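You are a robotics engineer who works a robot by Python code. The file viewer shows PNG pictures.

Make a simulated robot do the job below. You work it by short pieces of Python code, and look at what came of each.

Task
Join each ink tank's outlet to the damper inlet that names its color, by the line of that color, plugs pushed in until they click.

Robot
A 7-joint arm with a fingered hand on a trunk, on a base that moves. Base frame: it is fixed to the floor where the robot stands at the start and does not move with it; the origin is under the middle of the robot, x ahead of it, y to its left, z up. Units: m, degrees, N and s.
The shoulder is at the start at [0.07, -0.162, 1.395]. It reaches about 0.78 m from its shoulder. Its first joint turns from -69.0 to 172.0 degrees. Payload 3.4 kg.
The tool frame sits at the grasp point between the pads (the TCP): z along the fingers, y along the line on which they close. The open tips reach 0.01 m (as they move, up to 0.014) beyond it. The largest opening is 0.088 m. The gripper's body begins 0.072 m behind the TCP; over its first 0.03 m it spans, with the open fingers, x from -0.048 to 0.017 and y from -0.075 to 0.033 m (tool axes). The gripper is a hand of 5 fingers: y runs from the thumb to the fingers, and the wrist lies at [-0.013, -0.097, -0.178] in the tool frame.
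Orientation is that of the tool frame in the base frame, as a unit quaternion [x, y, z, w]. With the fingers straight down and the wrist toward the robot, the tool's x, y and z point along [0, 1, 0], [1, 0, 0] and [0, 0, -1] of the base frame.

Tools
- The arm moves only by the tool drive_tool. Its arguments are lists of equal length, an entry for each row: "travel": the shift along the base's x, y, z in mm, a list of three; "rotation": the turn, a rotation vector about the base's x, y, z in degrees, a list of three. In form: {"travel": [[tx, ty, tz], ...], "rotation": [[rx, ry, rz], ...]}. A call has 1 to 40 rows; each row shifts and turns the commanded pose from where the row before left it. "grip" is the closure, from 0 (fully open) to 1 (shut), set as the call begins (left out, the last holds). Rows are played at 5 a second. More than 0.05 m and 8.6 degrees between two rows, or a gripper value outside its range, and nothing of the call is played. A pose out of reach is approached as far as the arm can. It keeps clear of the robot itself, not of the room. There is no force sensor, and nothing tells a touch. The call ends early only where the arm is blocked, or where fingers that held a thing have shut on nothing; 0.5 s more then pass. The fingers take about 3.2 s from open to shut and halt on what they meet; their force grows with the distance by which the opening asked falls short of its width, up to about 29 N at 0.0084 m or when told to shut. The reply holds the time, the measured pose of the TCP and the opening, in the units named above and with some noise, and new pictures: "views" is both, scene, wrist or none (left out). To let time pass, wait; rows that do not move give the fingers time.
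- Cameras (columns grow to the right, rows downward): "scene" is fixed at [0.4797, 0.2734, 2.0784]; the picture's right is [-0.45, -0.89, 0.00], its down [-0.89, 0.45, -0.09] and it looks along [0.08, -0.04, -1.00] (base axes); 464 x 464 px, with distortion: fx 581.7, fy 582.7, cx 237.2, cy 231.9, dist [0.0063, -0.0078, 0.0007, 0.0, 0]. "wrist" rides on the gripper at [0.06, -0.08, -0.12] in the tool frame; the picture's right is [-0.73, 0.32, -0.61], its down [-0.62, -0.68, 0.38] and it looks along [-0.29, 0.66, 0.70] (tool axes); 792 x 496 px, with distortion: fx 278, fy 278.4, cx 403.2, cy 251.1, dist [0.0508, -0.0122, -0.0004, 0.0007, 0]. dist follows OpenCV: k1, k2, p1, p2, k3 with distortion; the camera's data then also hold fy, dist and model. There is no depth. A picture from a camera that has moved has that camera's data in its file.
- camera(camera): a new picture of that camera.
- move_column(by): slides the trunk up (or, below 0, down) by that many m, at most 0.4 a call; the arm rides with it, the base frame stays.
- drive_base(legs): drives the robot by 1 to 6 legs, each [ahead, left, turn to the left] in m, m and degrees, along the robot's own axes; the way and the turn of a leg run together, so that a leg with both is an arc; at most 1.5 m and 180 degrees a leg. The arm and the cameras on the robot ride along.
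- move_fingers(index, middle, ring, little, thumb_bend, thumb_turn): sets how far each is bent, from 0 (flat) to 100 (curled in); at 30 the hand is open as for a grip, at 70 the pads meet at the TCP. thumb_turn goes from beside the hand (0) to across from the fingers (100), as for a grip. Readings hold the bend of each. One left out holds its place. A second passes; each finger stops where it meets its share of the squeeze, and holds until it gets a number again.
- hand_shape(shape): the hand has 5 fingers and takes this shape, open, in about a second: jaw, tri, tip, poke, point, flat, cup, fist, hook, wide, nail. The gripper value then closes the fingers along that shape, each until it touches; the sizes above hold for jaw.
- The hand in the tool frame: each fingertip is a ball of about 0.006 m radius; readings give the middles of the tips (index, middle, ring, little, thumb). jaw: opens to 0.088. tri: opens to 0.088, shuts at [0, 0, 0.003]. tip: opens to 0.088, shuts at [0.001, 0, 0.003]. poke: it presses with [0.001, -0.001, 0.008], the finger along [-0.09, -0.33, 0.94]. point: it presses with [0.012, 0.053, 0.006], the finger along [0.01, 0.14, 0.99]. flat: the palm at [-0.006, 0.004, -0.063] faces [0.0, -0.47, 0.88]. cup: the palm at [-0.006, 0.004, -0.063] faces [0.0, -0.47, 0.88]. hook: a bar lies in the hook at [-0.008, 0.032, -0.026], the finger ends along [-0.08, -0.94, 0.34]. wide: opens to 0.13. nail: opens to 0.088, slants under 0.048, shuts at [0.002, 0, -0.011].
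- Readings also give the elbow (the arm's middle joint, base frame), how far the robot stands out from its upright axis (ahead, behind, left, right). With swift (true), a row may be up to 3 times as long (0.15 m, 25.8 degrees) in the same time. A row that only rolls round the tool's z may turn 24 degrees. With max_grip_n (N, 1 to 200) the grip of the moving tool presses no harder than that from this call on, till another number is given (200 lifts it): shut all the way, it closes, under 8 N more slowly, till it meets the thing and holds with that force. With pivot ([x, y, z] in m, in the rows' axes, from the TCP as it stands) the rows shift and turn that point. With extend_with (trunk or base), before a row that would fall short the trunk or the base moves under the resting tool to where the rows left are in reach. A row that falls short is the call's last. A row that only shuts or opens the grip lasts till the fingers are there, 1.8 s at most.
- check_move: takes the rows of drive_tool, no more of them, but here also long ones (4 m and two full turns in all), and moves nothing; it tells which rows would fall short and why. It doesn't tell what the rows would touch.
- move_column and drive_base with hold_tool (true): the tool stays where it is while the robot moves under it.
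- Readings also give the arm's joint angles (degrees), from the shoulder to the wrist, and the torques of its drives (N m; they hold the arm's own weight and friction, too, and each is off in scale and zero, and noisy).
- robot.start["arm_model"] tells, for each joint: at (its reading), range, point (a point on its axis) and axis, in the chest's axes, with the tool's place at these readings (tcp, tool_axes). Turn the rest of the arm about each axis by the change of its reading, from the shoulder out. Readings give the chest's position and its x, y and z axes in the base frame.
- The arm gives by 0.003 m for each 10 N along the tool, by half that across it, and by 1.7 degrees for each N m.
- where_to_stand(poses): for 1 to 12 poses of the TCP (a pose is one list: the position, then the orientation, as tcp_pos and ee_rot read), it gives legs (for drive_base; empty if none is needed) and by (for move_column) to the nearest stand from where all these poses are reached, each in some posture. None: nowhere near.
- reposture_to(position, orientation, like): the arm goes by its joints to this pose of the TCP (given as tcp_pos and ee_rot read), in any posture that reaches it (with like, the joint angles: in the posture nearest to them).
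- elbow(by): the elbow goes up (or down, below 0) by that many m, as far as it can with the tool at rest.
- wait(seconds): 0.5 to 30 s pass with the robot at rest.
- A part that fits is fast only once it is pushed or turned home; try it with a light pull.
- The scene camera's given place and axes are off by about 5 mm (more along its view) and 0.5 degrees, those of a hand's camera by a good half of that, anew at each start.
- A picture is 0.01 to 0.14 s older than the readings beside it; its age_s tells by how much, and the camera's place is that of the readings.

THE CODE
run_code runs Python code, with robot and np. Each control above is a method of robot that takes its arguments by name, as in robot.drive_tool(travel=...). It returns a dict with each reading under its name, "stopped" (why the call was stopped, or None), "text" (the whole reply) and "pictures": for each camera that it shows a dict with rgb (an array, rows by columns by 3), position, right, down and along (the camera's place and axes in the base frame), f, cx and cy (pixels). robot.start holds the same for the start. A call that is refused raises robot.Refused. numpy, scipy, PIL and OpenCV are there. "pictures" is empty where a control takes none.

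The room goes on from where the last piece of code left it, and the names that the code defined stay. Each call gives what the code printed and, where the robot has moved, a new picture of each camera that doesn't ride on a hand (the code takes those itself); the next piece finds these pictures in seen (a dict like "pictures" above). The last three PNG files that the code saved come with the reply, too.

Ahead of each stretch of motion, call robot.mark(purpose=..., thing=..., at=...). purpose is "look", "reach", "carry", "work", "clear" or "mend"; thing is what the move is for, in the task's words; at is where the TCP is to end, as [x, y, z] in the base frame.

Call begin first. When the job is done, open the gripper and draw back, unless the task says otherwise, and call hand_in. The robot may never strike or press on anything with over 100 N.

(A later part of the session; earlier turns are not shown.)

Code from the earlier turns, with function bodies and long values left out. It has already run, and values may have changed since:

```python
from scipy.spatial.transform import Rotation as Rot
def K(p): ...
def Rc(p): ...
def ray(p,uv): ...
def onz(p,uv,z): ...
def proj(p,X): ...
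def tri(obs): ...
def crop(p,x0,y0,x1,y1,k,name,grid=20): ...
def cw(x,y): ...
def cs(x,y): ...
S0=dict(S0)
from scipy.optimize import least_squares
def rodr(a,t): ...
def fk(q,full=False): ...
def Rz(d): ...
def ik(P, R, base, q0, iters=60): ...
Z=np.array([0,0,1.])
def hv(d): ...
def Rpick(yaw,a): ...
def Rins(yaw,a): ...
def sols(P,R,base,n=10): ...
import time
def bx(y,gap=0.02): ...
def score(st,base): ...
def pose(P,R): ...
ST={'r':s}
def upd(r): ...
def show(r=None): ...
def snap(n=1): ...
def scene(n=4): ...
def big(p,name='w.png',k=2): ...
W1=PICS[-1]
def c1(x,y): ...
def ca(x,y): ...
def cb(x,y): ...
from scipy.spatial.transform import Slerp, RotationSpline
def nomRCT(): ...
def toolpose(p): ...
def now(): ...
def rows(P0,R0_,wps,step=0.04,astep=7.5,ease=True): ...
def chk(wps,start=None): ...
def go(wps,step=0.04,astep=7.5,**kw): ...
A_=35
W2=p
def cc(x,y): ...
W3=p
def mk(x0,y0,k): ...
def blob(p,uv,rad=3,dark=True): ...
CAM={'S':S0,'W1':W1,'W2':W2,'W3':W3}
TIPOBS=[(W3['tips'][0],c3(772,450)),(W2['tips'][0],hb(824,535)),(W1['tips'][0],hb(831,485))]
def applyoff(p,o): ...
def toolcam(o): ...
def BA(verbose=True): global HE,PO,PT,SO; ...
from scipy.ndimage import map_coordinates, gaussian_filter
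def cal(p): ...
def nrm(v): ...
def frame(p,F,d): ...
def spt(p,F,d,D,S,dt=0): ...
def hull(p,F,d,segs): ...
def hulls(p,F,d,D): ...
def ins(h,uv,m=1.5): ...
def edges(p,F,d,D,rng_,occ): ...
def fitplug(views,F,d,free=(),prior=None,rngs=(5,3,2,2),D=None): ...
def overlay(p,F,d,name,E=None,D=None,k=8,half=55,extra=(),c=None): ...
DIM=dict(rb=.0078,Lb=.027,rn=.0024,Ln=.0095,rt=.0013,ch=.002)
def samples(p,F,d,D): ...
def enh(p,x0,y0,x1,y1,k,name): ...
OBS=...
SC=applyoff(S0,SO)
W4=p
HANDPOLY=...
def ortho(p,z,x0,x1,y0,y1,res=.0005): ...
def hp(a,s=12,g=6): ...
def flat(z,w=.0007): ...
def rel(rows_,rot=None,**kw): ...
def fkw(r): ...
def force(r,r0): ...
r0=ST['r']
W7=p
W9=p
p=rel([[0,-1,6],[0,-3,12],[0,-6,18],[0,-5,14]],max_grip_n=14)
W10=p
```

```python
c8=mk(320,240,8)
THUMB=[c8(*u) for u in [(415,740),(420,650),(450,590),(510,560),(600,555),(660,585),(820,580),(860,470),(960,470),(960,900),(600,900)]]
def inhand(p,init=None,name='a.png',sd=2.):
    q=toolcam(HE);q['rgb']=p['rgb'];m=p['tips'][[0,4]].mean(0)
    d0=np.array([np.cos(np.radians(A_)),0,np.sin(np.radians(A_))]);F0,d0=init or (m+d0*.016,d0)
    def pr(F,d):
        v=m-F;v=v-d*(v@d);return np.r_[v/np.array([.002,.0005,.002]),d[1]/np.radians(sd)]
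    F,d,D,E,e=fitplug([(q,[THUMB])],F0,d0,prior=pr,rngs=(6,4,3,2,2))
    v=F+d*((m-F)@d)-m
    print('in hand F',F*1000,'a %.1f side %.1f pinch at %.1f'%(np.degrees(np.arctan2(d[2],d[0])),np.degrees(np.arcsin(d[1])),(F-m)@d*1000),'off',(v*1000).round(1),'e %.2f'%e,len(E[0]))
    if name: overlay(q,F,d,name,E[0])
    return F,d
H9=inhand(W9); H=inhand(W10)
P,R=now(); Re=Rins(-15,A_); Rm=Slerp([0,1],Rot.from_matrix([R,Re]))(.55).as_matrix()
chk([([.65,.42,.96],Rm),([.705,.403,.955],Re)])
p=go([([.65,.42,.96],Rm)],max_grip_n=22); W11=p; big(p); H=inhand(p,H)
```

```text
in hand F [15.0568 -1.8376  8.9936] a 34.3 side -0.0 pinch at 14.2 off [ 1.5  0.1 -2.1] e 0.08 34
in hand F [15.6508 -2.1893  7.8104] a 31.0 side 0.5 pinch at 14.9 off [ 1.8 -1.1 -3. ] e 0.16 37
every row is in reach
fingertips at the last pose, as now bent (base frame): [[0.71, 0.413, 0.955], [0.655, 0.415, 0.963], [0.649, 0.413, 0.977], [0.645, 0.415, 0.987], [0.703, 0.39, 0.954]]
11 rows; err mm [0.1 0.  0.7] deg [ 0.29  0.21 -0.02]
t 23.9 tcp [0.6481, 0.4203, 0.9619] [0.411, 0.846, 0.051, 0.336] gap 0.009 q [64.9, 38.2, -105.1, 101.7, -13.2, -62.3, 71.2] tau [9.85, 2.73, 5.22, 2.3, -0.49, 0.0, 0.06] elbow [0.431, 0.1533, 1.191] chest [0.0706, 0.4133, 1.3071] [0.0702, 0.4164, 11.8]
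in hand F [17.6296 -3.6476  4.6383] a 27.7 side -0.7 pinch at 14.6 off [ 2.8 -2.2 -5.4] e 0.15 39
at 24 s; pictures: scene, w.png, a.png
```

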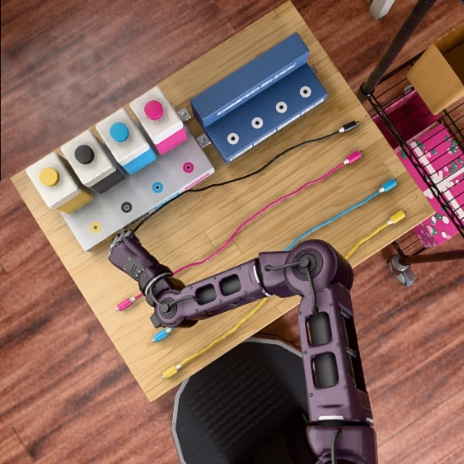

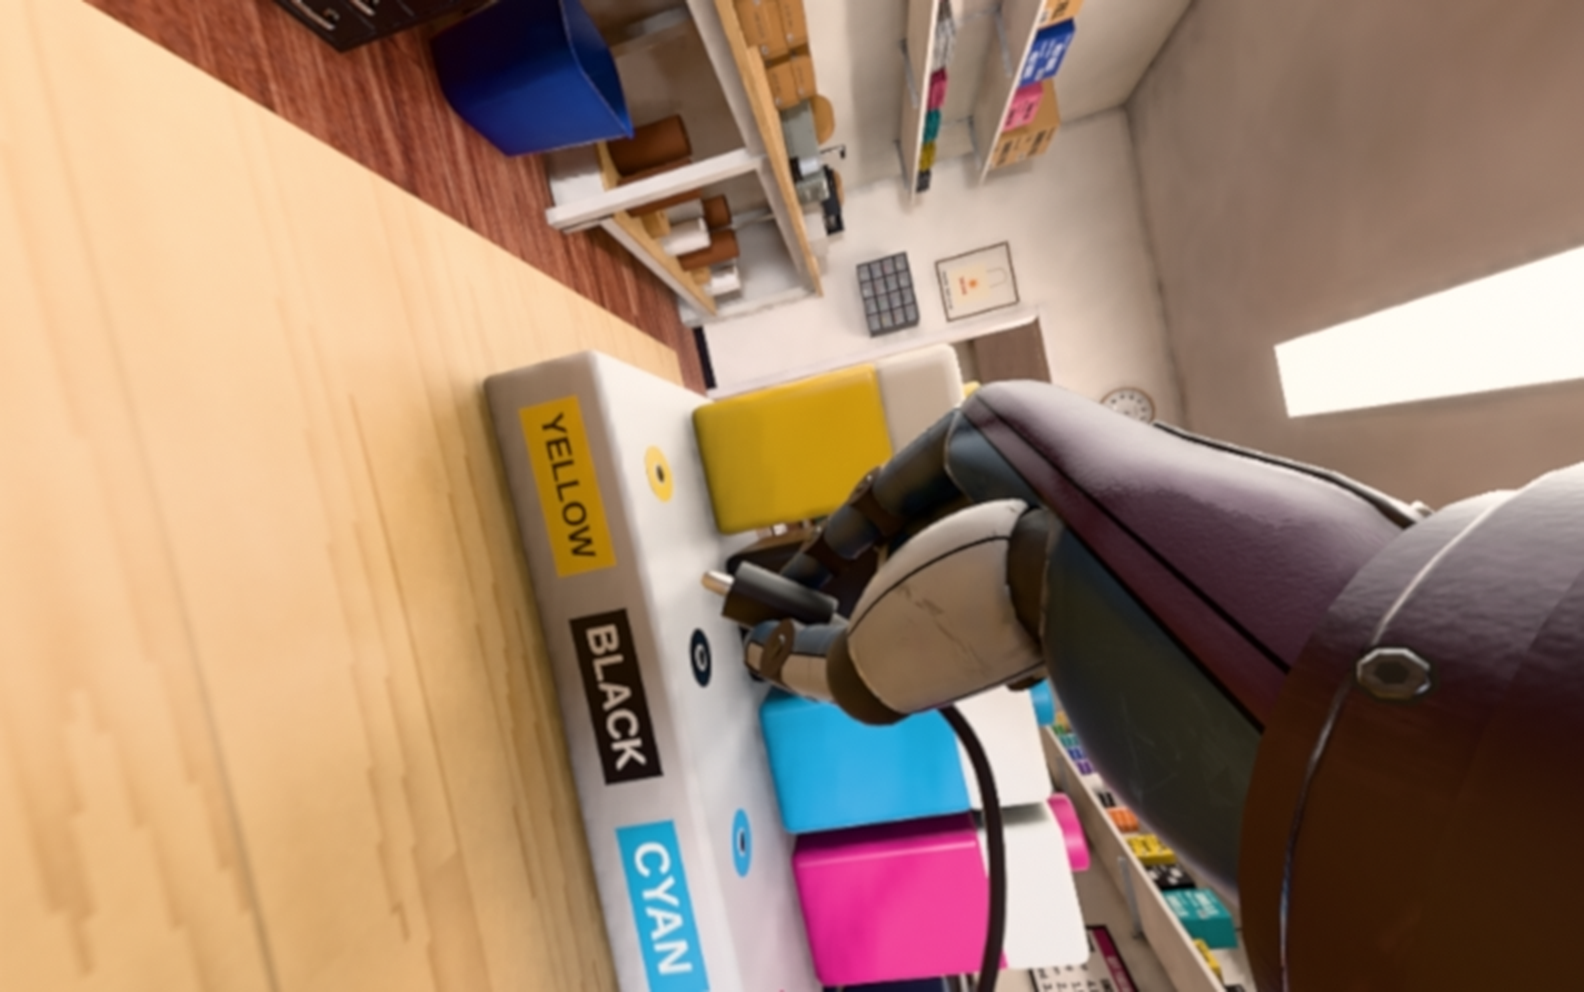

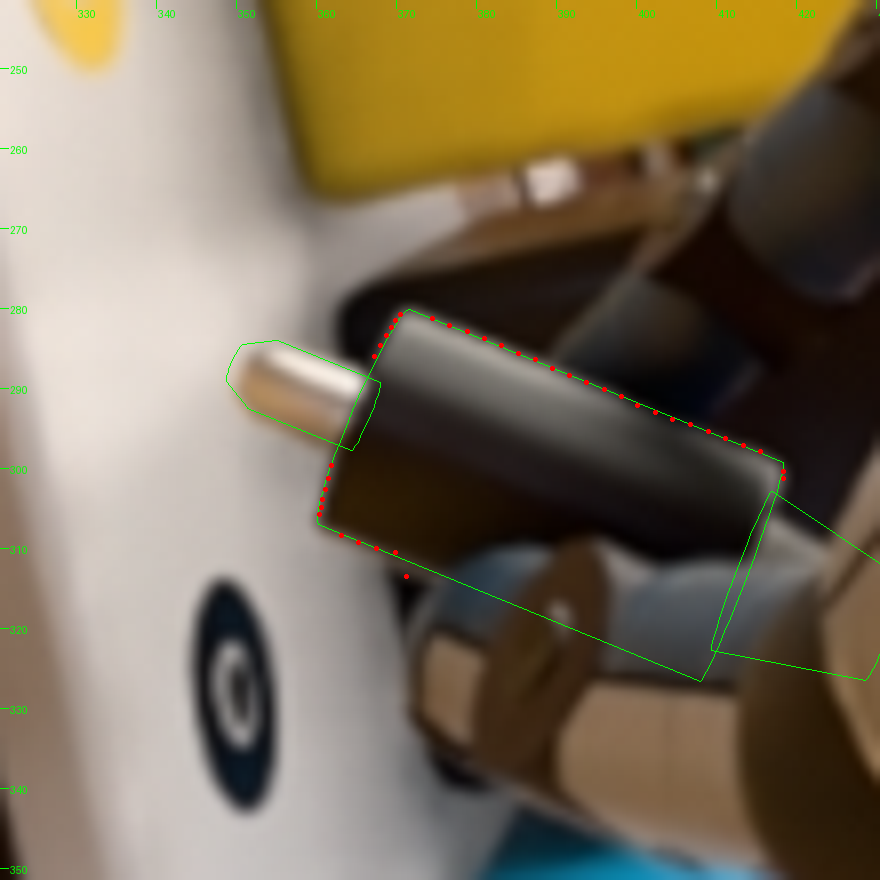

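```python
def lin(p): return (p['rgb']/255.)**2.0*255
def edge1(img,u,nn,rng_,gmin=3):
    ts=np.arange(-rng_-1,rng_+1.01,.25);pts=u+ts[:,None]*nn
    pr=np.array([map_coordinates(img[:,:,c],[pts[:,1],pts[:,0]],order=1,mode='nearest') for c in range(3)])
    g=np.linalg.norm(gaussian_filter(pr,(0,2.5),order=(0,1),mode='nearest'),axis=0)*4
    i=4+np.argmax((g*np.exp(-.5*(ts/(1.2*rng_))**2))[4:-4])
    while 4<i<len(g)-5 and max(g[i-1],g[i+1])>g[i]: i+=1 if g[i+1]>g[i] else -1
    if g[i]<gmin or i<=4 or i>=len(g)-5: return None
    return u+nn*(ts[i]+.25*.5*(g[i-1]-g[i+1])/(g[i-1]-2*g[i]+g[i+1]-1e-9))
RR=.0112
def circ(X,r,n=60): a=np.linspace(0,2*np.pi,n); return np.array(X)+r*np.c_[np.cos(a),np.sin(a),0*a]
def ring(q,X,occ=()):
    img=lin(q);c=proj(q,X)[0];uv=proj(q,circ(X,RR));tg=np.gradient(uv,axis=0);n=np.c_[-tg[:,1],tg[:,0]];n/=np.linalg.norm(n,axis=1)[:,None]
    h,w=img.shape[:2]
    ok=[i for i,u in enumerate(uv) if 3<u[0]<w-4 and 3<u[1]<h-4 and not any(ins(o,u,1.5) for o in occ)]
    if len(ok)<36 or (np.array(X)-q['position'])@q['along']<.05: return None
    ui=proj(q,circ(X,RR*.8))[ok];uo=proj(q,circ(X,RR*1.22))[ok];best=(-1,None)
    sm=lambda u:np.array([map_coordinates(img[:,:,k],[u[:,1],u[:,0]],order=1,mode='nearest') for k in range(3)])
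    for dx in np.arange(-5,5.1,1):
        for dy in np.arange(-5,5.1,1):
            v=np.linalg.norm((sm(ui+[dx,dy])-sm(uo+[dx,dy])).mean(1))
            if v>best[0]:best=(v,np.array([dx,dy,0.]))
    x=best[1]
    for rg in(1.5,1.25):
        E=[(i,edge1(img,c+x[:2]+(uv[i]-c)*(1+x[2]),n[i],rg)) for i in ok];E=[e for e in E if e[1] is not None]
        if len(E)<25:return None
        I=[e[0] for e in E];P=np.array([e[1] for e in E])
        so=least_squares(lambda x:((c+x[:2]+(uv[I]-c)*(1+x[2])-P)*n[I]).sum(1),x,loss='cauchy',f_scale=.3);x=so.x
    return c+x[:2],x,np.median(np.abs(so.fun)),len(E)
SOCK=['y','k','c','m','d1','d2','d3','d4']
def addview(name,p,occ=(),verbose=True):
    global OBS
    CAM[name]=p;OBS=[o for o in OBS if not(o[0]==name and o[1] in SOCK)]
    for n in SOCK:
        r=ring(cal(p) if name!='S' else SC,PT[n],([HANDPOLY] if name!='S' else [])+list(occ))
        if r is not None:
            good=r[2]<.3 and abs(r[1][2])<.08
            if verbose:print(name,n,r[1].round(2),round(r[2],2),r[3],'' if good else 'rejected')
            if good:OBS.append((name,n,tuple(r[0]),.25))
def BA(verbose=False):
    global HE,SO,PT,PO,SC
    names=sorted({o[1] for o in OBS});wc=[c for c in CAM if c!='S']
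    def un(x): return x[:6],x[6:12],dict(zip(wc,x[12:12+6*len(wc)].reshape(-1,6))),dict(zip(names,x[12+6*len(wc):].reshape(-1,3)))
    by={c:[o for o in OBS if o[0]==c] for c in CAM}
    def f(x):
        he,so,po,pt=un(x);r=[he[:3]/np.array([.002,.002,.004]),he[3:]/np.radians(.2),so[:3]/np.array([.005,.005,.01]),so[3:]/np.radians(.4)]
        for c in CAM:
            q=applyoff(CAM[c],so if c=='S' else he+po[c])
            if c!='S': r+=[po[c][:3]/.0008,po[c][3:]/np.radians(.1)]
            if by[c]: r.append(((proj(q,[pt[o[1]] for o in by[c]])-np.array([o[2] for o in by[c]]))/np.array([o[3] for o in by[c]])[:,None]).ravel())
        q=toolcam(he); r.append((proj(q,[t[0] for t in TIPOBS])-np.array([t[1] for t in TIPOBS])).ravel()/1.2)
        r.append([(pt[a][2]-pt[b][2])/.0002 for a,b in [('y','k'),('k','c'),('c','m'),('d1','d2'),('d2','d3'),('d3','d4')]])
        r.append([(pt[a][2]-.862)/.001 for a in('s1','s2','s3','s4','tfl')])
        for a,b,c in [('y','k','c'),('k','c','m'),('d1','d2','d3'),('d2','d3','d4')]: r.append((pt[a]+pt[c]-2*pt[b])/.0001)
        return np.concatenate(r)
    x0=np.r_[HE,SO,np.ravel([PO.get(c,np.zeros(6)) for c in wc]),np.ravel([PT[n] for n in names])];so_=least_squares(f,x0,x_scale=1e-3,loss='soft_l1',f_scale=2,ftol=1e-5)
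    HE,SO,PO,PT=un(so_.x);SC=applyoff(S0,SO);sd=np.sqrt(np.diag(np.linalg.inv(so_.jac.T@so_.jac)))
    print('cost',round(so_.cost,1),len(so_.fun)-len(x0),'HE',HE[:3]*1000,np.degrees(HE[3:]),'sd',sd[:3]*1000)
    if verbose:
        for n in SOCK: print(n,PT[n])
        for c in wc: print(c,(PO[c][:3]*1000).round(2),np.degrees(PO[c][3:]).round(2))
for n,p in [('S',S0),('W1',W1),('W2',W2),('W3',W3),('W4',W4),('W7',W7),('W10',W10),('W11',W11)]: addview(n,p)
BA(True)
import inspect
def edges(p,F,d,D,rng_,occ):
    S=samples(p,F,d,D);uv=spt(p,F,d,D,S);tg=spt(p,F,d,D,S,.01)-uv;n=np.c_[-tg[:,1],tg[:,0]];n/=np.linalg.norm(n,axis=1)[:,None]
    hb_,hn,hc=hulls(p,F,d,D);img=(p['rgb']/255.)**1.5*255;out=[]
    for s_,u,nn in zip(S,uv,n):
        if ins(hn,u) or ins(hc,u) or any(ins(o,u,2) for o in occ): continue
        e=edge1(img,u,nn,rng_,3)
        if e is not None: out.append((s_,e,nn,1.))
    return out
def inhand(p,init=None,name='a.png',sd=1.,y0=None):
    q=toolcam(HE);q['rgb']=p['rgb'];m=p['tips'][[0,4]].mean(0)
    if y0 is not None:m[1]=y0
    d0=np.array([np.cos(np.radians(A_)),0,np.sin(np.radians(A_))]);F0,d0=init or (m+d0*.016,d0)
    def pr(F,d):
        v=m-F;v=v-d*(v@d);return np.r_[v/np.array([.003,.0002,.003]),d[1]/np.radians(sd)]
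    F,d,D,E,e=fitplug([(q,[THUMB])],F0,d0,prior=pr,rngs=(6,4,3))
    F,d,D,E,e=fitplug([(q,[THUMB])],F,d,prior=pr,rngs=(2,2),free=('rb','Lb'))
    v=F+d*((m-F)@d)-m
    print('in hand F',(F*1000).round(1),'a %.1f side %.1f pinch at %.1f'%(np.degrees(np.arctan2(d[2],d[0])),np.degrees(np.arcsin(d[1])),(F-m)@d*1000),'off',(v*1000).round(1),'m',(m*1000).round(1),'e %.2f'%e,len(E[0]),'rb %.2f Lb %.1f'%(D['rb']*1e3,D['Lb']*1e3))
    if name: overlay(q,F,d,name,E[0],D)
    return F,d
H=inhand(W9);H=inhand(W10,H);H=inhand(W11,H)
def Rvert(H,yaw,da=0):
    d=H[1];a=np.degrees(np.arctan2(d[2],d[0]));R=Rins(yaw,a);v=R@d
    return Rot.from_rotvec(np.cross(v,-Z)).as_matrix()@Rins(yaw,a+da)
def over(H,R,X,h): return np.array(X)+Z*h-R@(H[0]+H[1]*DIM['Ln'])
R=Rvert(H,-15,-2);T=over(H,R,PT['k'],.013);print(T);c=chk([(T,R)])
```

```text
S y [0.07 0.21 0.03] 0.07 60 
S k [-0.02  0.12  0.02] 0.05 60 
S c [0.01 0.09 0.02] 0.05 60 
S m [0.12 0.04 0.01] 0.05 60 
S d1 [0.16 0.08 0.03] 0.07 60 
S d2 [0.13 0.06 0.02] 0.06 60 
S d3 [0.1  0.13 0.02] 0.05 60 
S d4 [0.07 0.09 0.02] 0.04 60 
W1 y [0.07 0.05 0.02] 0.13 56 
W1 k [0.16 0.17 0.01] 0.09 60 
W1 c [0.12 0.28 0.01] 0.11 60 
W1 m [ 0.09  0.31 -0.02] 0.05 60 
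W1 d1 [0.15 0.07 0.04] 0.13 60 
W1 d2 [0.08 0.1  0.02] 0.15 60 
W1 d3 [0.03 0.14 0.04] 0.13 60 
W2 y [ 0.01 -0.13  0.01] 0.19 60 
W2 k [ 0.16 -0.15  0.02] 0.05 60 
W2 c [ 0.29 -0.16  0.01] 0.05 60 
W4 y [-0.18  3.11  0.03] 0.23 60 
W4 k [-0.83  2.87  0.02] 0.08 46 
W4 c [-2.09  2.86  0.03] 0.14 60 
W7 y [-0.19  1.48  0.03] 0.2 60 
W7 k [-0.91  1.33  0.02] 0.1 60 
W7 c [-2.55  1.13  0.02] 0.13 60 
W10 y [0.16 0.36 0.04] 0.08 43 
W11 y [-2.08 -0.57  0.04] 0.26 60 
W11 k [-1.98  0.05  0.05] 0.04 38 
W11 c [-2.05  0.01  0.03] 0.13 60 
cost 15.8 94 HE [-1.4232 -0.5231  1.2745] [-0.0462  0.2397 -0.19  ] sd [0.5214 0.5238 1.0055]
y [0.707  0.4767 0.9057]
k [0.7154 0.4024 0.9057]
c [0.7239 0.3281 0.9057]
m [0.7323 0.2539 0.9057]
d1 [0.7446 0.145  0.9058]
d2 [0.7514 0.0855 0.9058]
d3 [0.7582 0.026  0.9058]
d4 [ 0.765  -0.0335  0.9058]
W1 [-0.17  0.23  0.35] [ 0.02  0.04 -0.05]
W2 [ 0.09  0.17 -0.2 ] [-0.08 -0.03  0.  ]
W3 [0.06 0.15 0.15] [0.01 0.02 0.01]
W4 [-0.14 -0.93 -0.28] [ 0.05 -0.01  0.  ]
W7 [-0.2  0.  -0.4] [ 0.    0.02 -0.  ]
W10 [-0.21  0.27  0.06] [-0.02 -0.01 -0.  ]
W11 [-0.05  0.18  0.42] [-0.01  0.   -0.01]
in hand F [15.2 -2.   8.8] a 34.2 side -0.1 pinch at 14.2 off [ 1.6  0.  -2.3] m [ 1.8 -1.9  3.1] e 0.06 35 rb 7.59 Lb 27.0
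in hand F [15.  -1.1  9.7] a 31.1 side 0.3 pinch at 15.4 off [ 0.8  0.  -1.3] m [ 1.  -1.2  3.1] e 0.03 32 rb 7.81 Lb 27.5
in hand F [16.1 -1.3  8.7] a 28.4 side -0.1 pinch at 15.0 off [ 1.   0.  -1.8] m [ 1.9 -1.3  3.3] e 0.08 39 rb 7.83 Lb 27.7
[0.7209 0.4017 0.9542]
every row is in reach
fingertips at the last pose, as now bent (base frame): [[0.723, 0.411, 0.95], [0.692, 0.407, 0.996], [0.698, 0.404, 1.009], [0.702, 0.403, 1.02], [0.717, 0.389, 0.951]]
at 27 s; pictures: scene, a.png
```

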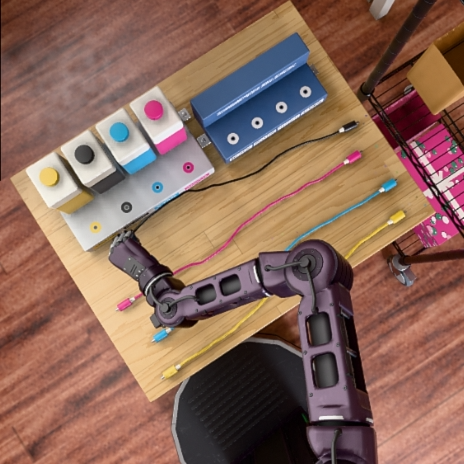

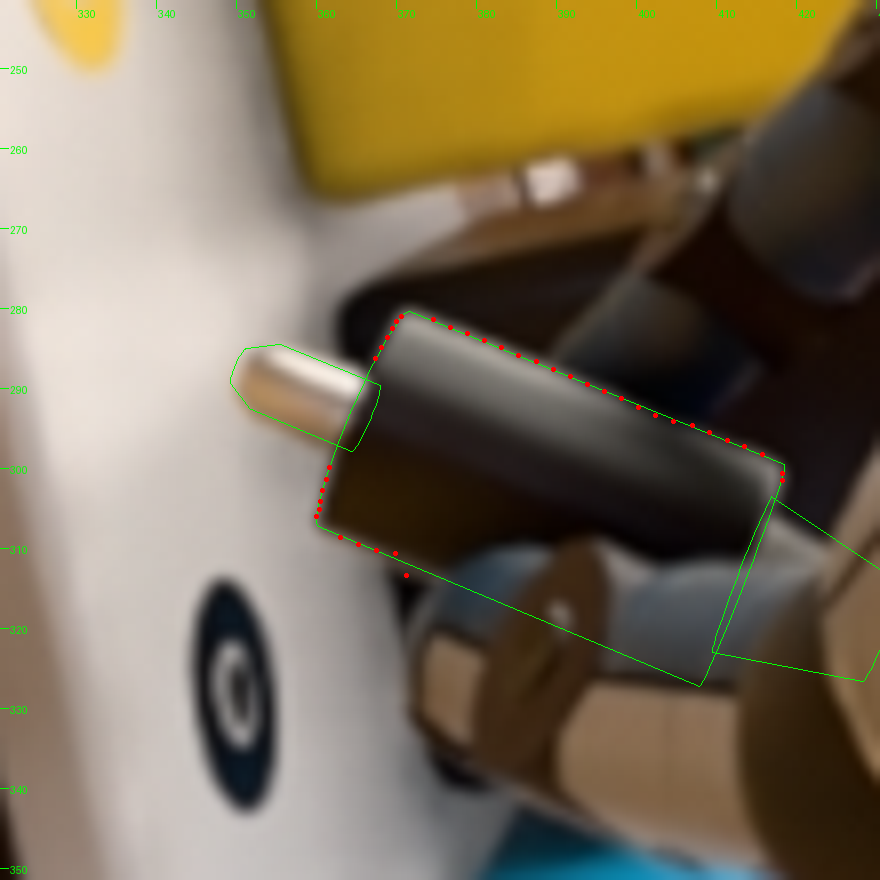

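```python
RR=.0115; DIM.update(rb=.0077,Lb=.0274,Ln=.009)
p=snap(3);H=inhand(p,H,'b.png')
def locate(p,occ=(),use=None):
    q=cal(p);ob=[]
    for n in (use or SOCK):
        r=ring(q,PT[n],[HANDPOLY]+list(occ))
        if r is not None and r[2]<.3 and abs(r[1][2])<.06: ob.append((n,r[0]))
    def f(x):
        r=[x[:3]/.0008,x[3:]/np.radians(.07)]
        if ob:r.append((proj(applyoff(p,HE+x),[PT[n] for n,_ in ob])-np.array([u for _,u in ob])).ravel()/.2)
        return np.concatenate(r)
    so=least_squares(f,np.zeros(6),x_scale=1e-3,loss='soft_l1',f_scale=2);x=so.x
    print('rings',[n for n,_ in ob],'corr',(x[:3]*1000).round(2),np.degrees(x[3:]).round(2),'res',(so.fun[6:]*.2).round(2))
    return applyoff(p,HE+x),toolpose(applyoff(p,x))
def align(p,H,n,name='c.png',use=None):
    qt=toolcam(HE);occ=[h[:,0] for h in hulls(qt,H[0],H[1],DIM)]
    q,(P,R)=locate(p,occ,use);F=P+R@H[0];d=R@H[1];tip=F+d*DIM['Ln']
    print('tip - socket mm',((tip-PT[n])*1000).round(1),'lean deg',np.degrees(d[:2]).round(1))
    overlay(q,F,d,name,extra=[circ(PT[n],RR),circ(PT[n],.0026),[tip,[tip[0],tip[1],PT[n][2]]]],c=proj(q,tip)[0],half=50)
    return P,R,tip,d
R=Rvert(H,-15,-2);T=over(H,R,PT['k'],.012)
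robot.mark(purpose='carry',thing="black line's left plug to the black tank's outlet",at=T.tolist())
p=go([(T,R)]);W12=p;big(p);H=inhand(p,H);AL=align(p,H,'k')
```

```text
in hand F [17.7 -0.9  7.5] a 23.7 side 1.1 pinch at 16.1 off [ 1.   0.  -2.3] m [ 1.9 -1.3  3.3] e 0.06 40 rb 7.72 Lb 28.0
6 rows; err mm [-1.   1.1 -0.4] deg [-0.17 -0.12  0.13]
t 30.3 tcp [0.7194, 0.4035, 0.9512] [0.113, 0.907, -0.057, 0.403] gap 0.0078 q [79.9, 34.9, -121.3, 82.9, -4.9, -27.7, 47.4] tau [11.54, 1.85, 4.77, 0.73, -0.25, -0.17, 0.03] elbow [0.4586, 0.1734, 1.2459] chest [0.0701, 0.413, 1.3046] [0.0702, 0.4164, 11.8]
in hand F [17.6 -1.3  6.8] a 22.8 side 0.6 pinch at 15.9 off [ 1.   0.  -2.4] m [ 2.  -1.5  3. ] e 0.09 34 rb 7.54 Lb 27.8
rings ['y', 'k', 'c'] corr [-0.23  0.09  0.62] [0.01 0.01 0.02] res [ 0.07 -0.05 -0.06  0.15 -0.01 -0.08]
tip - socket mm [-6.   2.1 19.4] lean deg [-18.3   4.6]
at 30 s; pictures: scene, w.png, a.png, c.png
```

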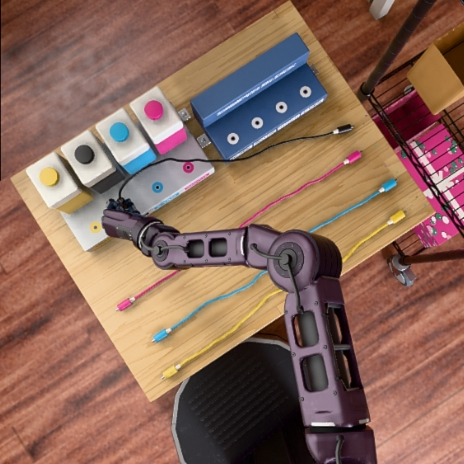

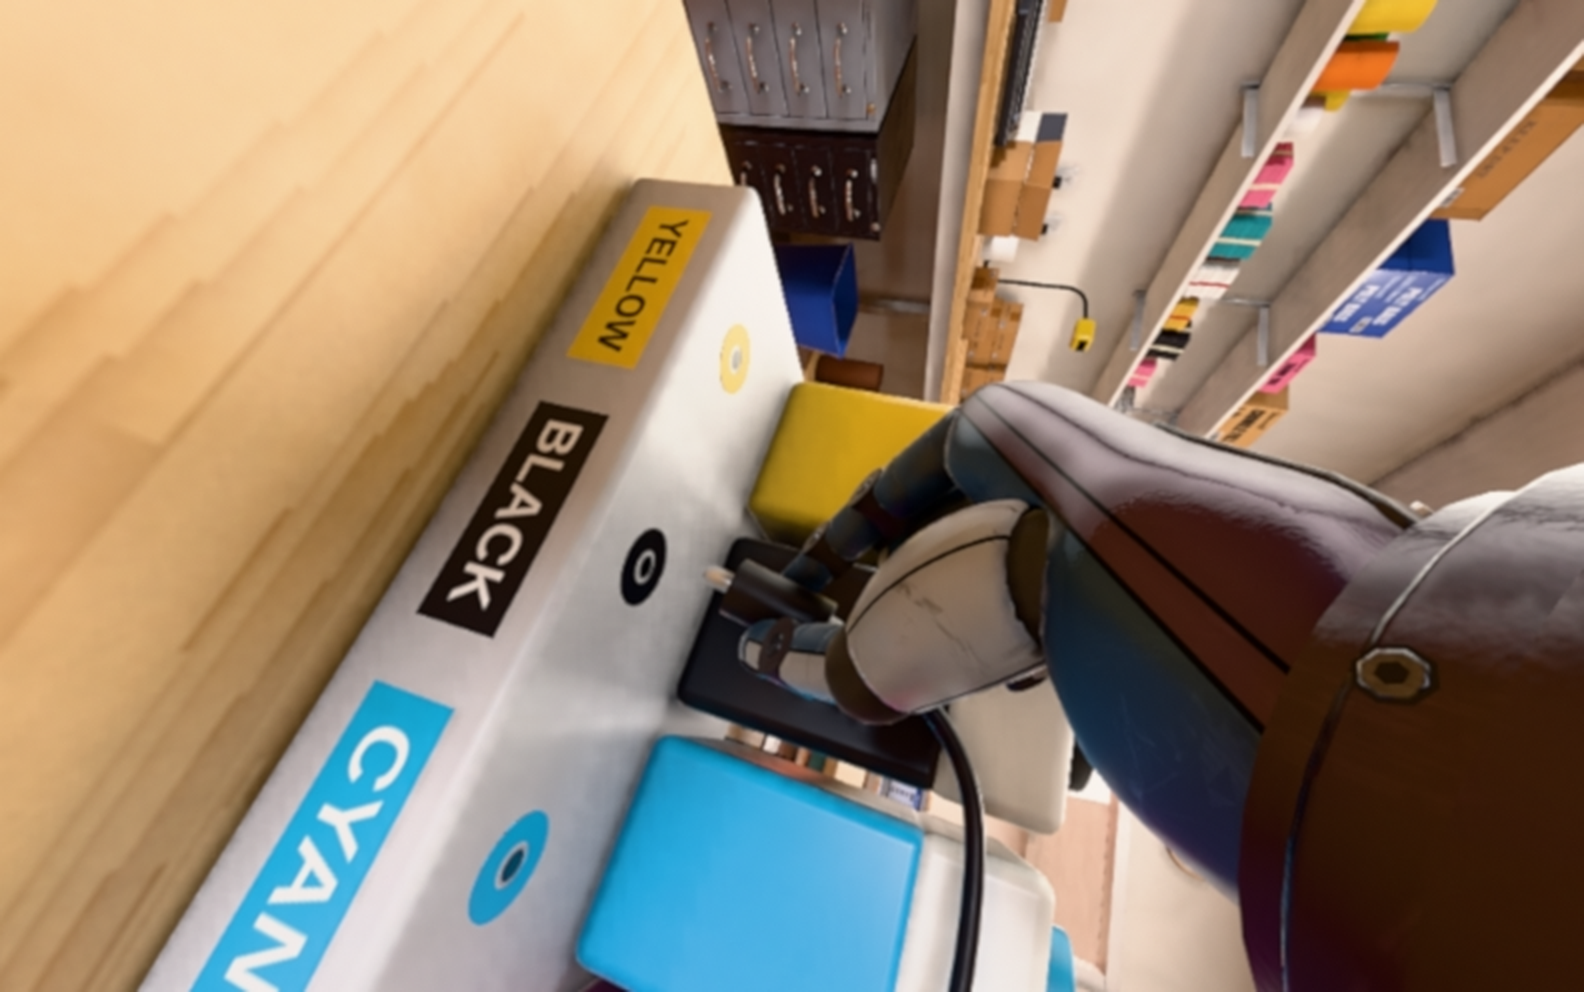

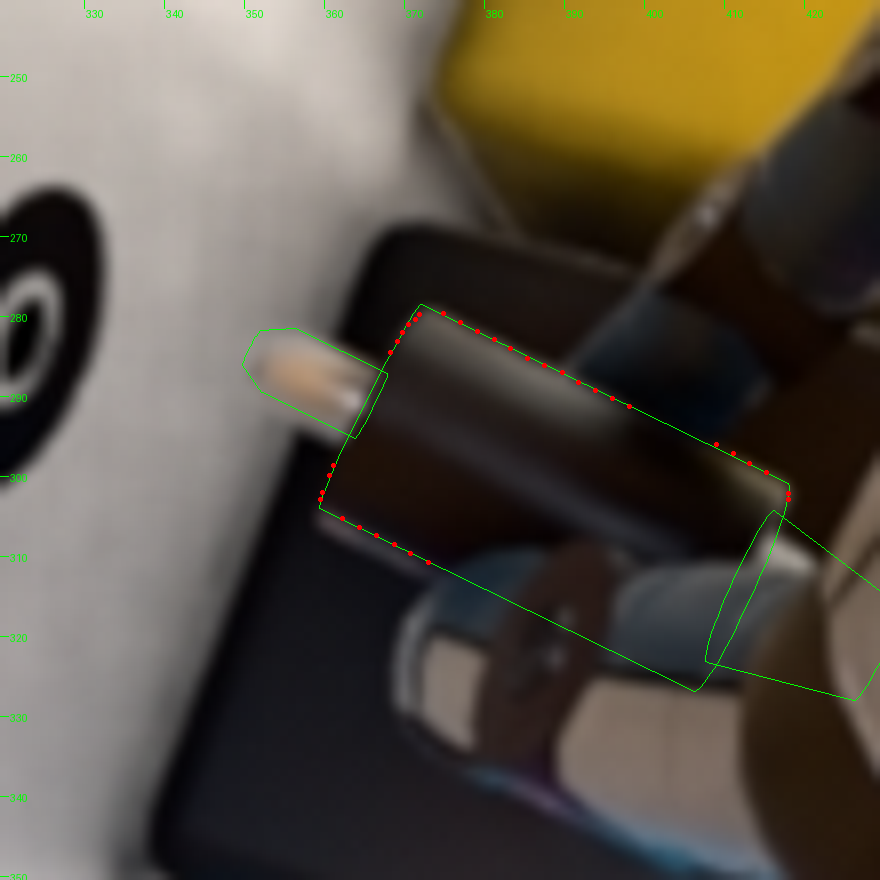

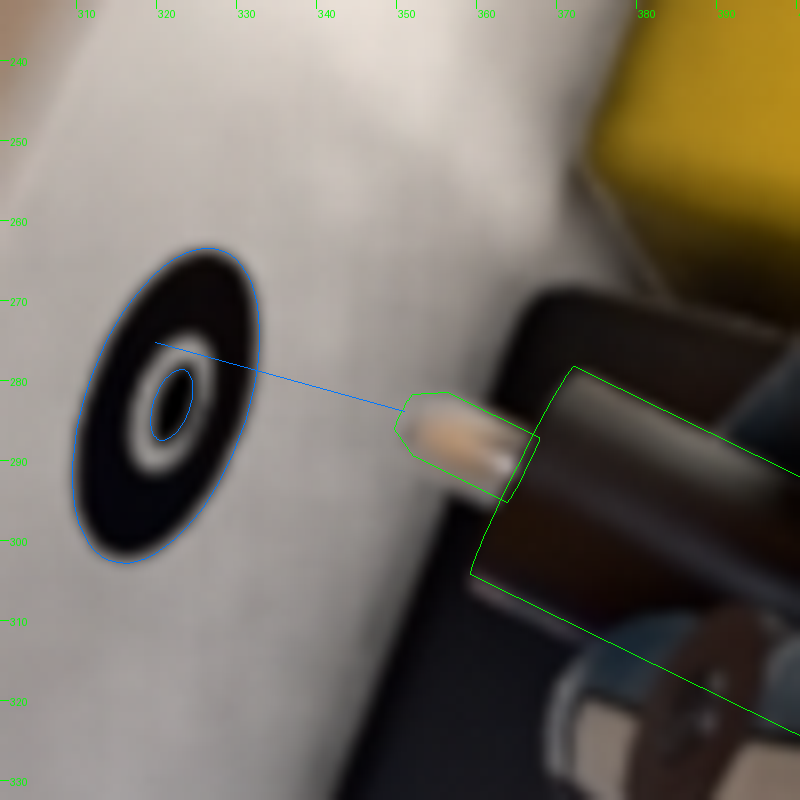

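```python
def Rins(yaw,a):
    f=hv(yaw);c,s_=np.cos(np.radians(a)),np.sin(np.radians(a));x=-c*Z-s_*f;z=-s_*Z+c*f;return np.array([x,np.cross(z,x),z]).T
p=snap(2);H=inhand(p,H,None)
R=Rvert(H,-5,0);T=over(H,R,PT['k'],.006);c=chk([(T,R),(T-Z*.022,R)])
assert not c['would fall short']
robot.mark(purpose='carry',thing="black line's left plug to the black tank's outlet",at=T.tolist())
p=go([(T,R)]);W13=p;big(p);H=inhand(p,H);AL=align(p,H,'k')
```

```text
in hand F [17.5 -1.3  6.8] a 23.1 side 0.7 pinch at 15.8 off [ 1.   0.  -2.4] m [ 2.  -1.5  3. ] e 0.10 32 rb 7.54 Lb 27.7
every row is in reach
fingertips at the last pose, as now bent (base frame): [[0.72, 0.413, 0.916], [0.673, 0.405, 0.944], [0.673, 0.403, 0.959], [0.672, 0.403, 0.97], [0.716, 0.39, 0.915]]
Traceback (most recent call last):
  File "code32", line 6, in <module>
    assert not c['would fall short']
               ~^^^^^^^^^^^^^^^^^^^^
KeyError: 'would fall short'
at 30 s; pictures: scene
```

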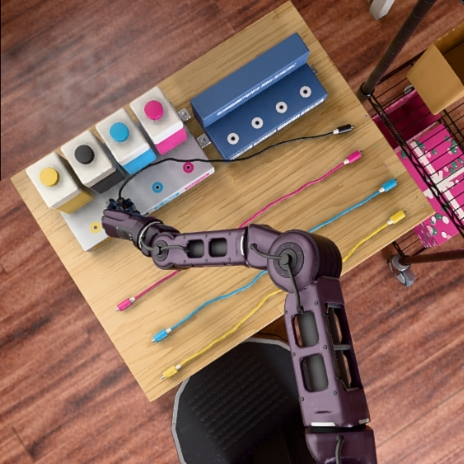

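```python
robot.mark(purpose='carry',thing="black line's left plug to the black tank's outlet",at=T.tolist())
p=go([(T,R)]);W13=p;big(p);H=inhand(p,H);AL=align(p,H,'k')
```

```text
3 rows; err mm [0.9 0.1 1.9] deg [-0.07 -0.19  0.3 ]
t 31.7 tcp [0.7165, 0.4035, 0.9398] [0.031, 0.832, -0.027, 0.553] gap 0.0078 q [64.9, 38.1, -109.5, 79.9, -45.4, -31.0, 55.6] tau [9.91, 3.26, 4.93, 1.24, -0.31, -0.29, 0.08] elbow [0.4305, 0.1513, 1.1856] chest [0.0699, 0.4129, 1.305] [0.0702, 0.4164, 11.8]
in hand F [15.7 -1.8  8.4] a 28.0 side 0.5 pinch at 15.1 off [ 1.1  0.  -2. ] m [ 1.3 -2.   3.3] e 0.06 32 rb 8.25 Lb 27.7
rings ['k', 'c'] corr [-1.05  0.48  0.57] [-0.01 -0.01  0.01] res [-0.02  0.07 -0.01 -0.04]
tip - socket mm [ 4.8 -1.1  8.3] lean deg [ 5.1 -0.6]
at 32 s; pictures: scene, w.png, a.png, c.png
```

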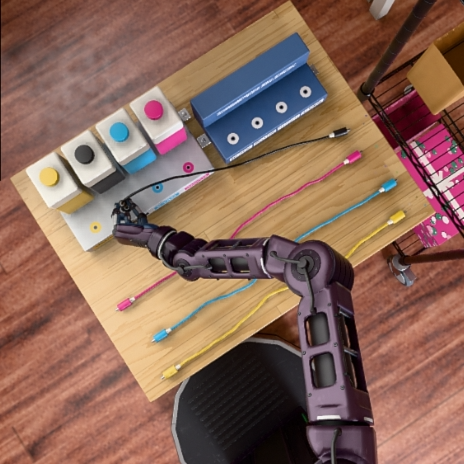

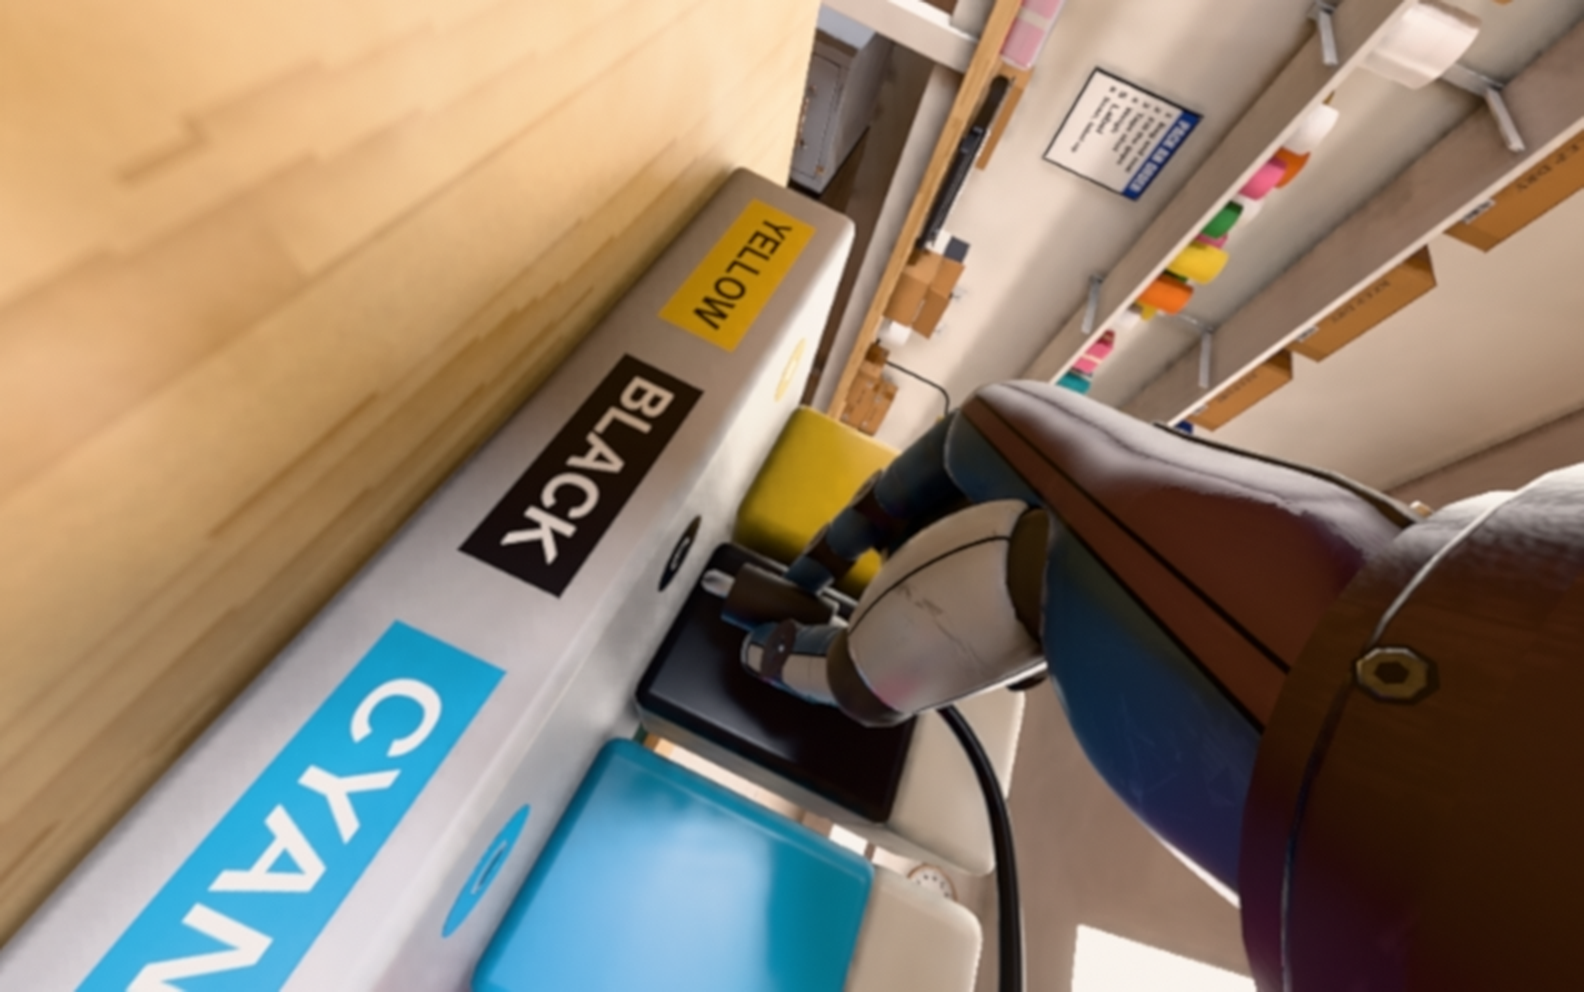

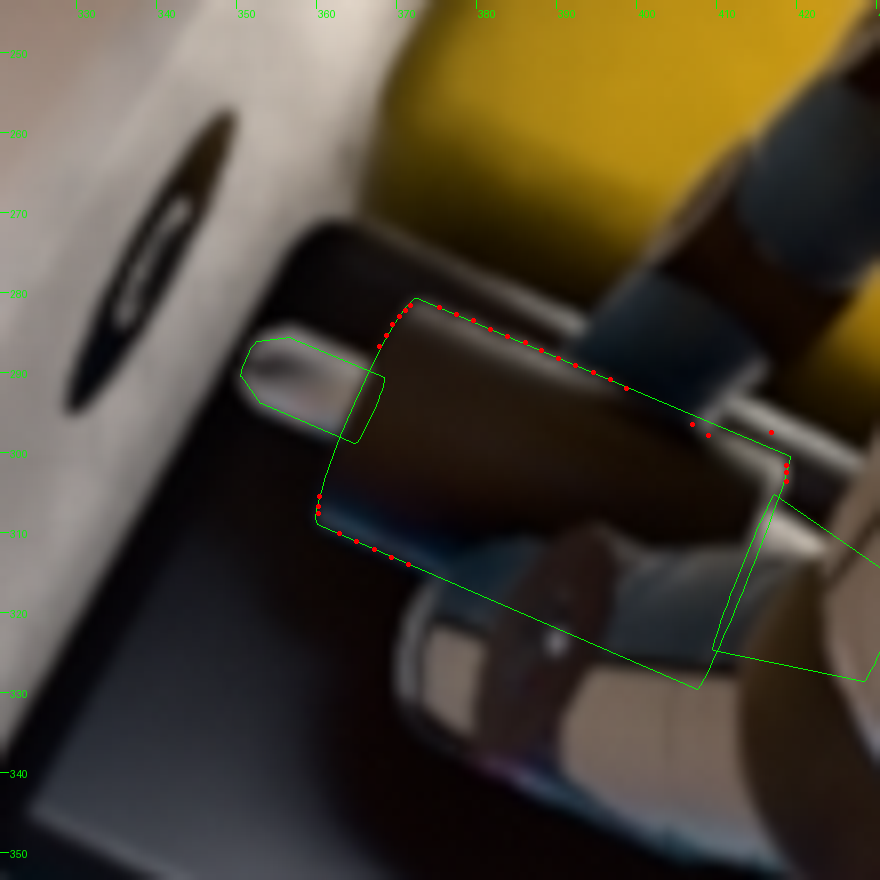

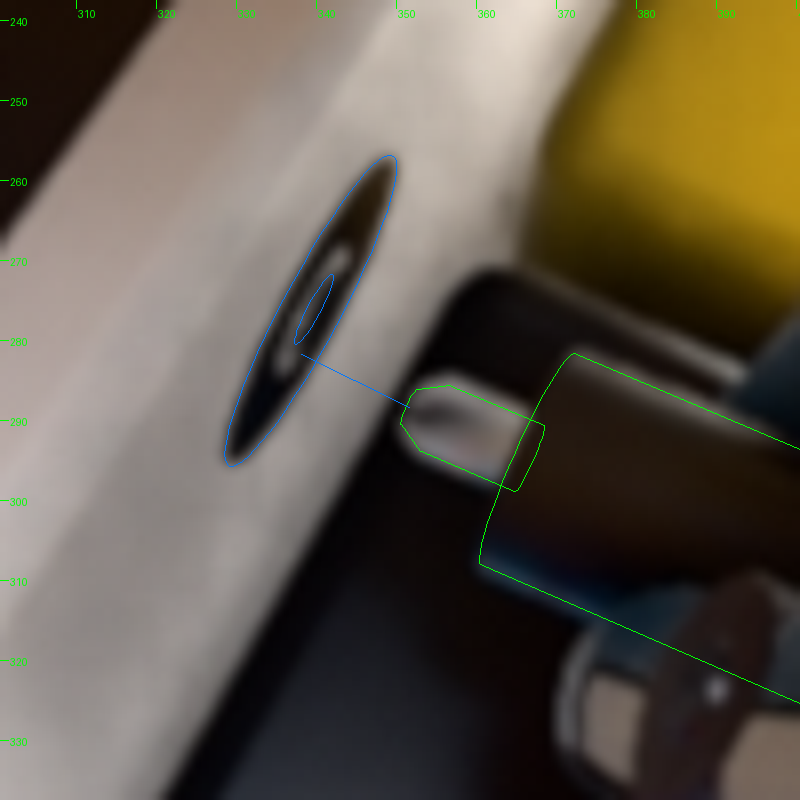

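```python
DIM.update(rb=.0079,Lb=.0277,rn=.0026)
def correct(AL,n,h,gain=1.,extra=(),**kw):
    P,R,tip,d=AL;rv=np.cross(d,-Z)*gain;dR=Rot.from_rotvec(rv).as_matrix()
    Pn=PT[n]+Z*h-dR@(tip-P);t=(Pn-P)*1000;k=max(2,int(np.ceil(np.degrees(np.linalg.norm(rv))/5)))
    print('move',t.round(1),np.degrees(rv).round(1))
    return rel([t/k]*k+[list(e) for e in extra],[(np.degrees(rv)/k).tolist()]*k+[[0,0,0]]*len(extra),**kw)
t0=time.time();p=snap(1);H=inhand(p,H,None,y0=-.0015);AL=align(p,H,'k');print(time.time()-t0)
p=correct(AL,'k',.0025);H=inhand(p,H,y0=-.0015);AL=align(p,H,'k');r0=ST['r']
```

```text
in hand F [15.4 -1.4  8.9] a 29.4 side 0.3 pinch at 15.1 off [ 1.   0.  -1.8] m [ 1.3 -1.5  3.3] e 0.12 33 rb 8.24 Lb 27.7
rings ['y', 'k', 'c'] corr [-2.05 -0.3  -0.13] [ 0.   -0.    0.04] res [ 0.12  0.   -0.1   0.05 -0.03 -0.05]
tip - socket mm [ 4.4 -0.9  7.7] lean deg [ 6.4 -0.9]
3.6238808631896973
move [-1.5  0.5 -5. ] [ 0.9  6.4 -0. ]
t 33.7 tcp [0.7141, 0.4035, 0.9359] [0.034, 0.863, -0.024, 0.504] gap 0.0076 q [67.2, 38.3, -110.7, 80.0, -38.3, -25.8, 55.1] tau [10.11, 1.93, 5.01, 1.0, -0.28, -0.23, 0.08] elbow [0.4352, 0.154, 1.1944] chest [0.07, 0.413, 1.305] [0.0702, 0.4164, 11.8]
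cam tcp [0.716  0.4046 0.9359] fk [0.7131 0.4056 0.9364] tips [0.0006, 0.0093, 0.0031] [0.001, -0.0135, 0.0028] [65.0, 100.0, 100.0, 100.0, 66.0, 100.0]
in hand F [16.6 -1.4  9.6] a 21.5 side 0.4 pinch at 17.1 off [-0.1 -0.   0.3] m [ 0.8 -1.5  2.9] e 0.11 37 rb 8.40 Lb 29.1
rings ['y', 'k', 'c'] corr [-1.18 -0.07 -1.2 ] [0.01 0.01 0.04] res [ 0.21 -0.11 -0.16  0.16 -0.02 -0.05]
tip - socket mm [-1.5 -0.3  1.1] lean deg [-8.   0.7]
at 34 s; pictures: scene, a.png, c.png
```

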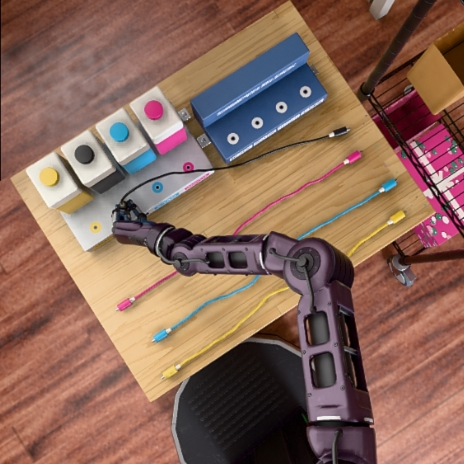

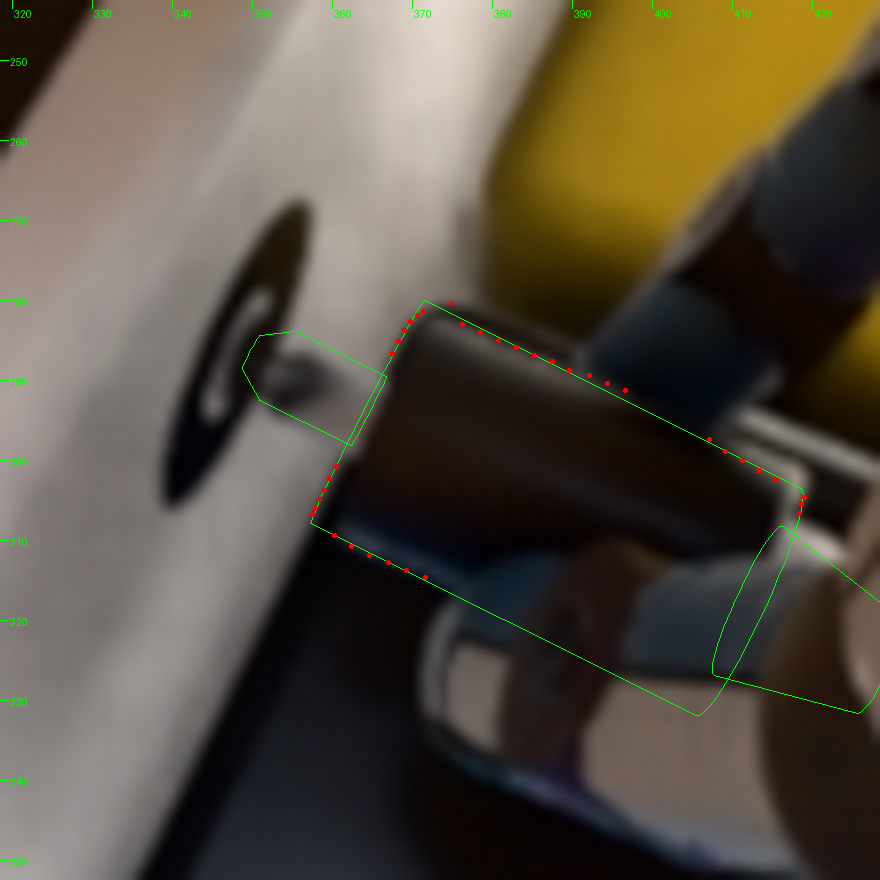

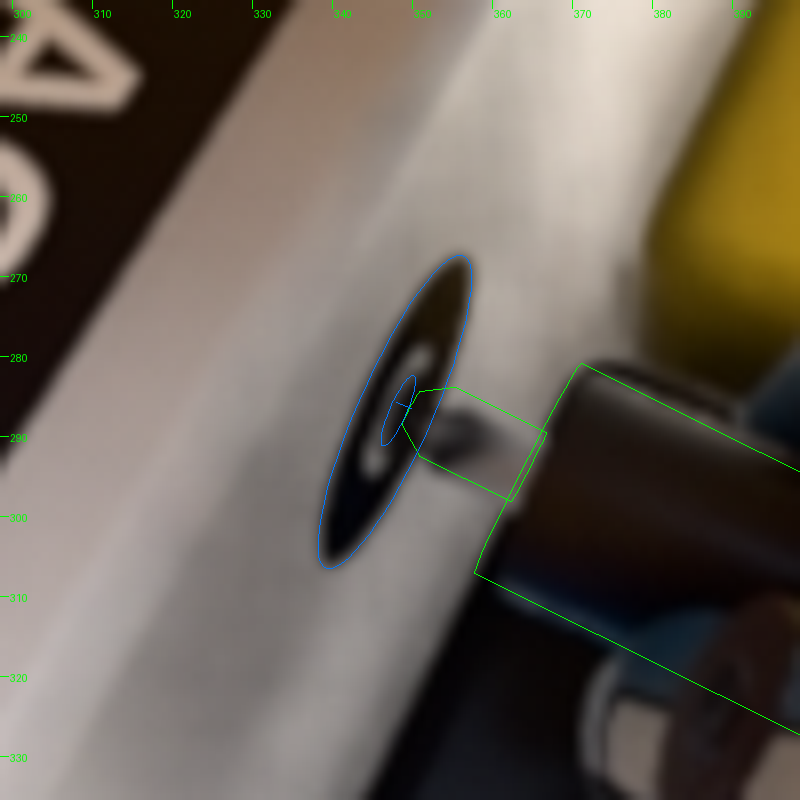

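```python
W14=p
def Hof(F,a,side=0): return np.array(F)/1000,nrm([np.cos(np.radians(a)),np.radians(side),np.sin(np.radians(a))])
H=Hof([15.2,-1.5,9.0],29.6,.3)
AL=align(p,H,'k','b.png');P,R,tip,d=AL
e=(PT['k']-tip)*1000
robot.mark(purpose='work',thing="black line's left plug into the black tank's outlet",at=(P+np.array([e[0],e[1],e[2]-9])/1000).tolist())
p=rel([[e[0],e[1],-.5],[0,0,-2],[0,0,-2],[0,0,-2]]);print(force(ST['r'],r0));W15=p
crop(p,320,240,440,360,8,'a.png',10);AL=align(p,H,'k')
```

```text
rings ['y', 'k', 'c'] corr [-1.18 -0.07 -1.2 ] [0.01 0.01 0.04] res [ 0.2  -0.11 -0.15  0.16 -0.03 -0.05]
tip - socket mm [-0.1 -0.5  2.5] lean deg [ 0. -0.]
t 35.1 tcp [0.7144, 0.4037, 0.9293] [0.033, 0.862, -0.023, 0.505] gap 0.0076 q [66.1, 38.0, -109.8, 79.0, -39.8, -25.5, 55.8] tau [8.65, 2.5, 3.9, 0.86, -0.08, 0.05, 0.12] elbow [0.4323, 0.1536, 1.191] chest [0.0706, 0.4139, 1.3055] [0.0702, 0.4164, 11.9]
cam tcp [0.7155 0.4048 0.9301] fk [0.7134 0.4058 0.9322] tips [0.0006, 0.0093, 0.0031] [0.001, -0.0135, 0.0028] [65.0, 100.0, 100.0, 100.0, 66.0, 100.0]
[0.9953 0.9924 2.003 ]
rings ['y', 'k', 'c'] corr [-0.34  0.42 -1.23] [-0.02  0.    0.02] res [ 0.1   0.05 -0.07 -0.07 -0.02  0.03]
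tip - socket mm [-0.3 -0.4 -2.3] lean deg [0.2 0.1]
at 35 s; pictures: scene, b.png, a.png, c.png
```

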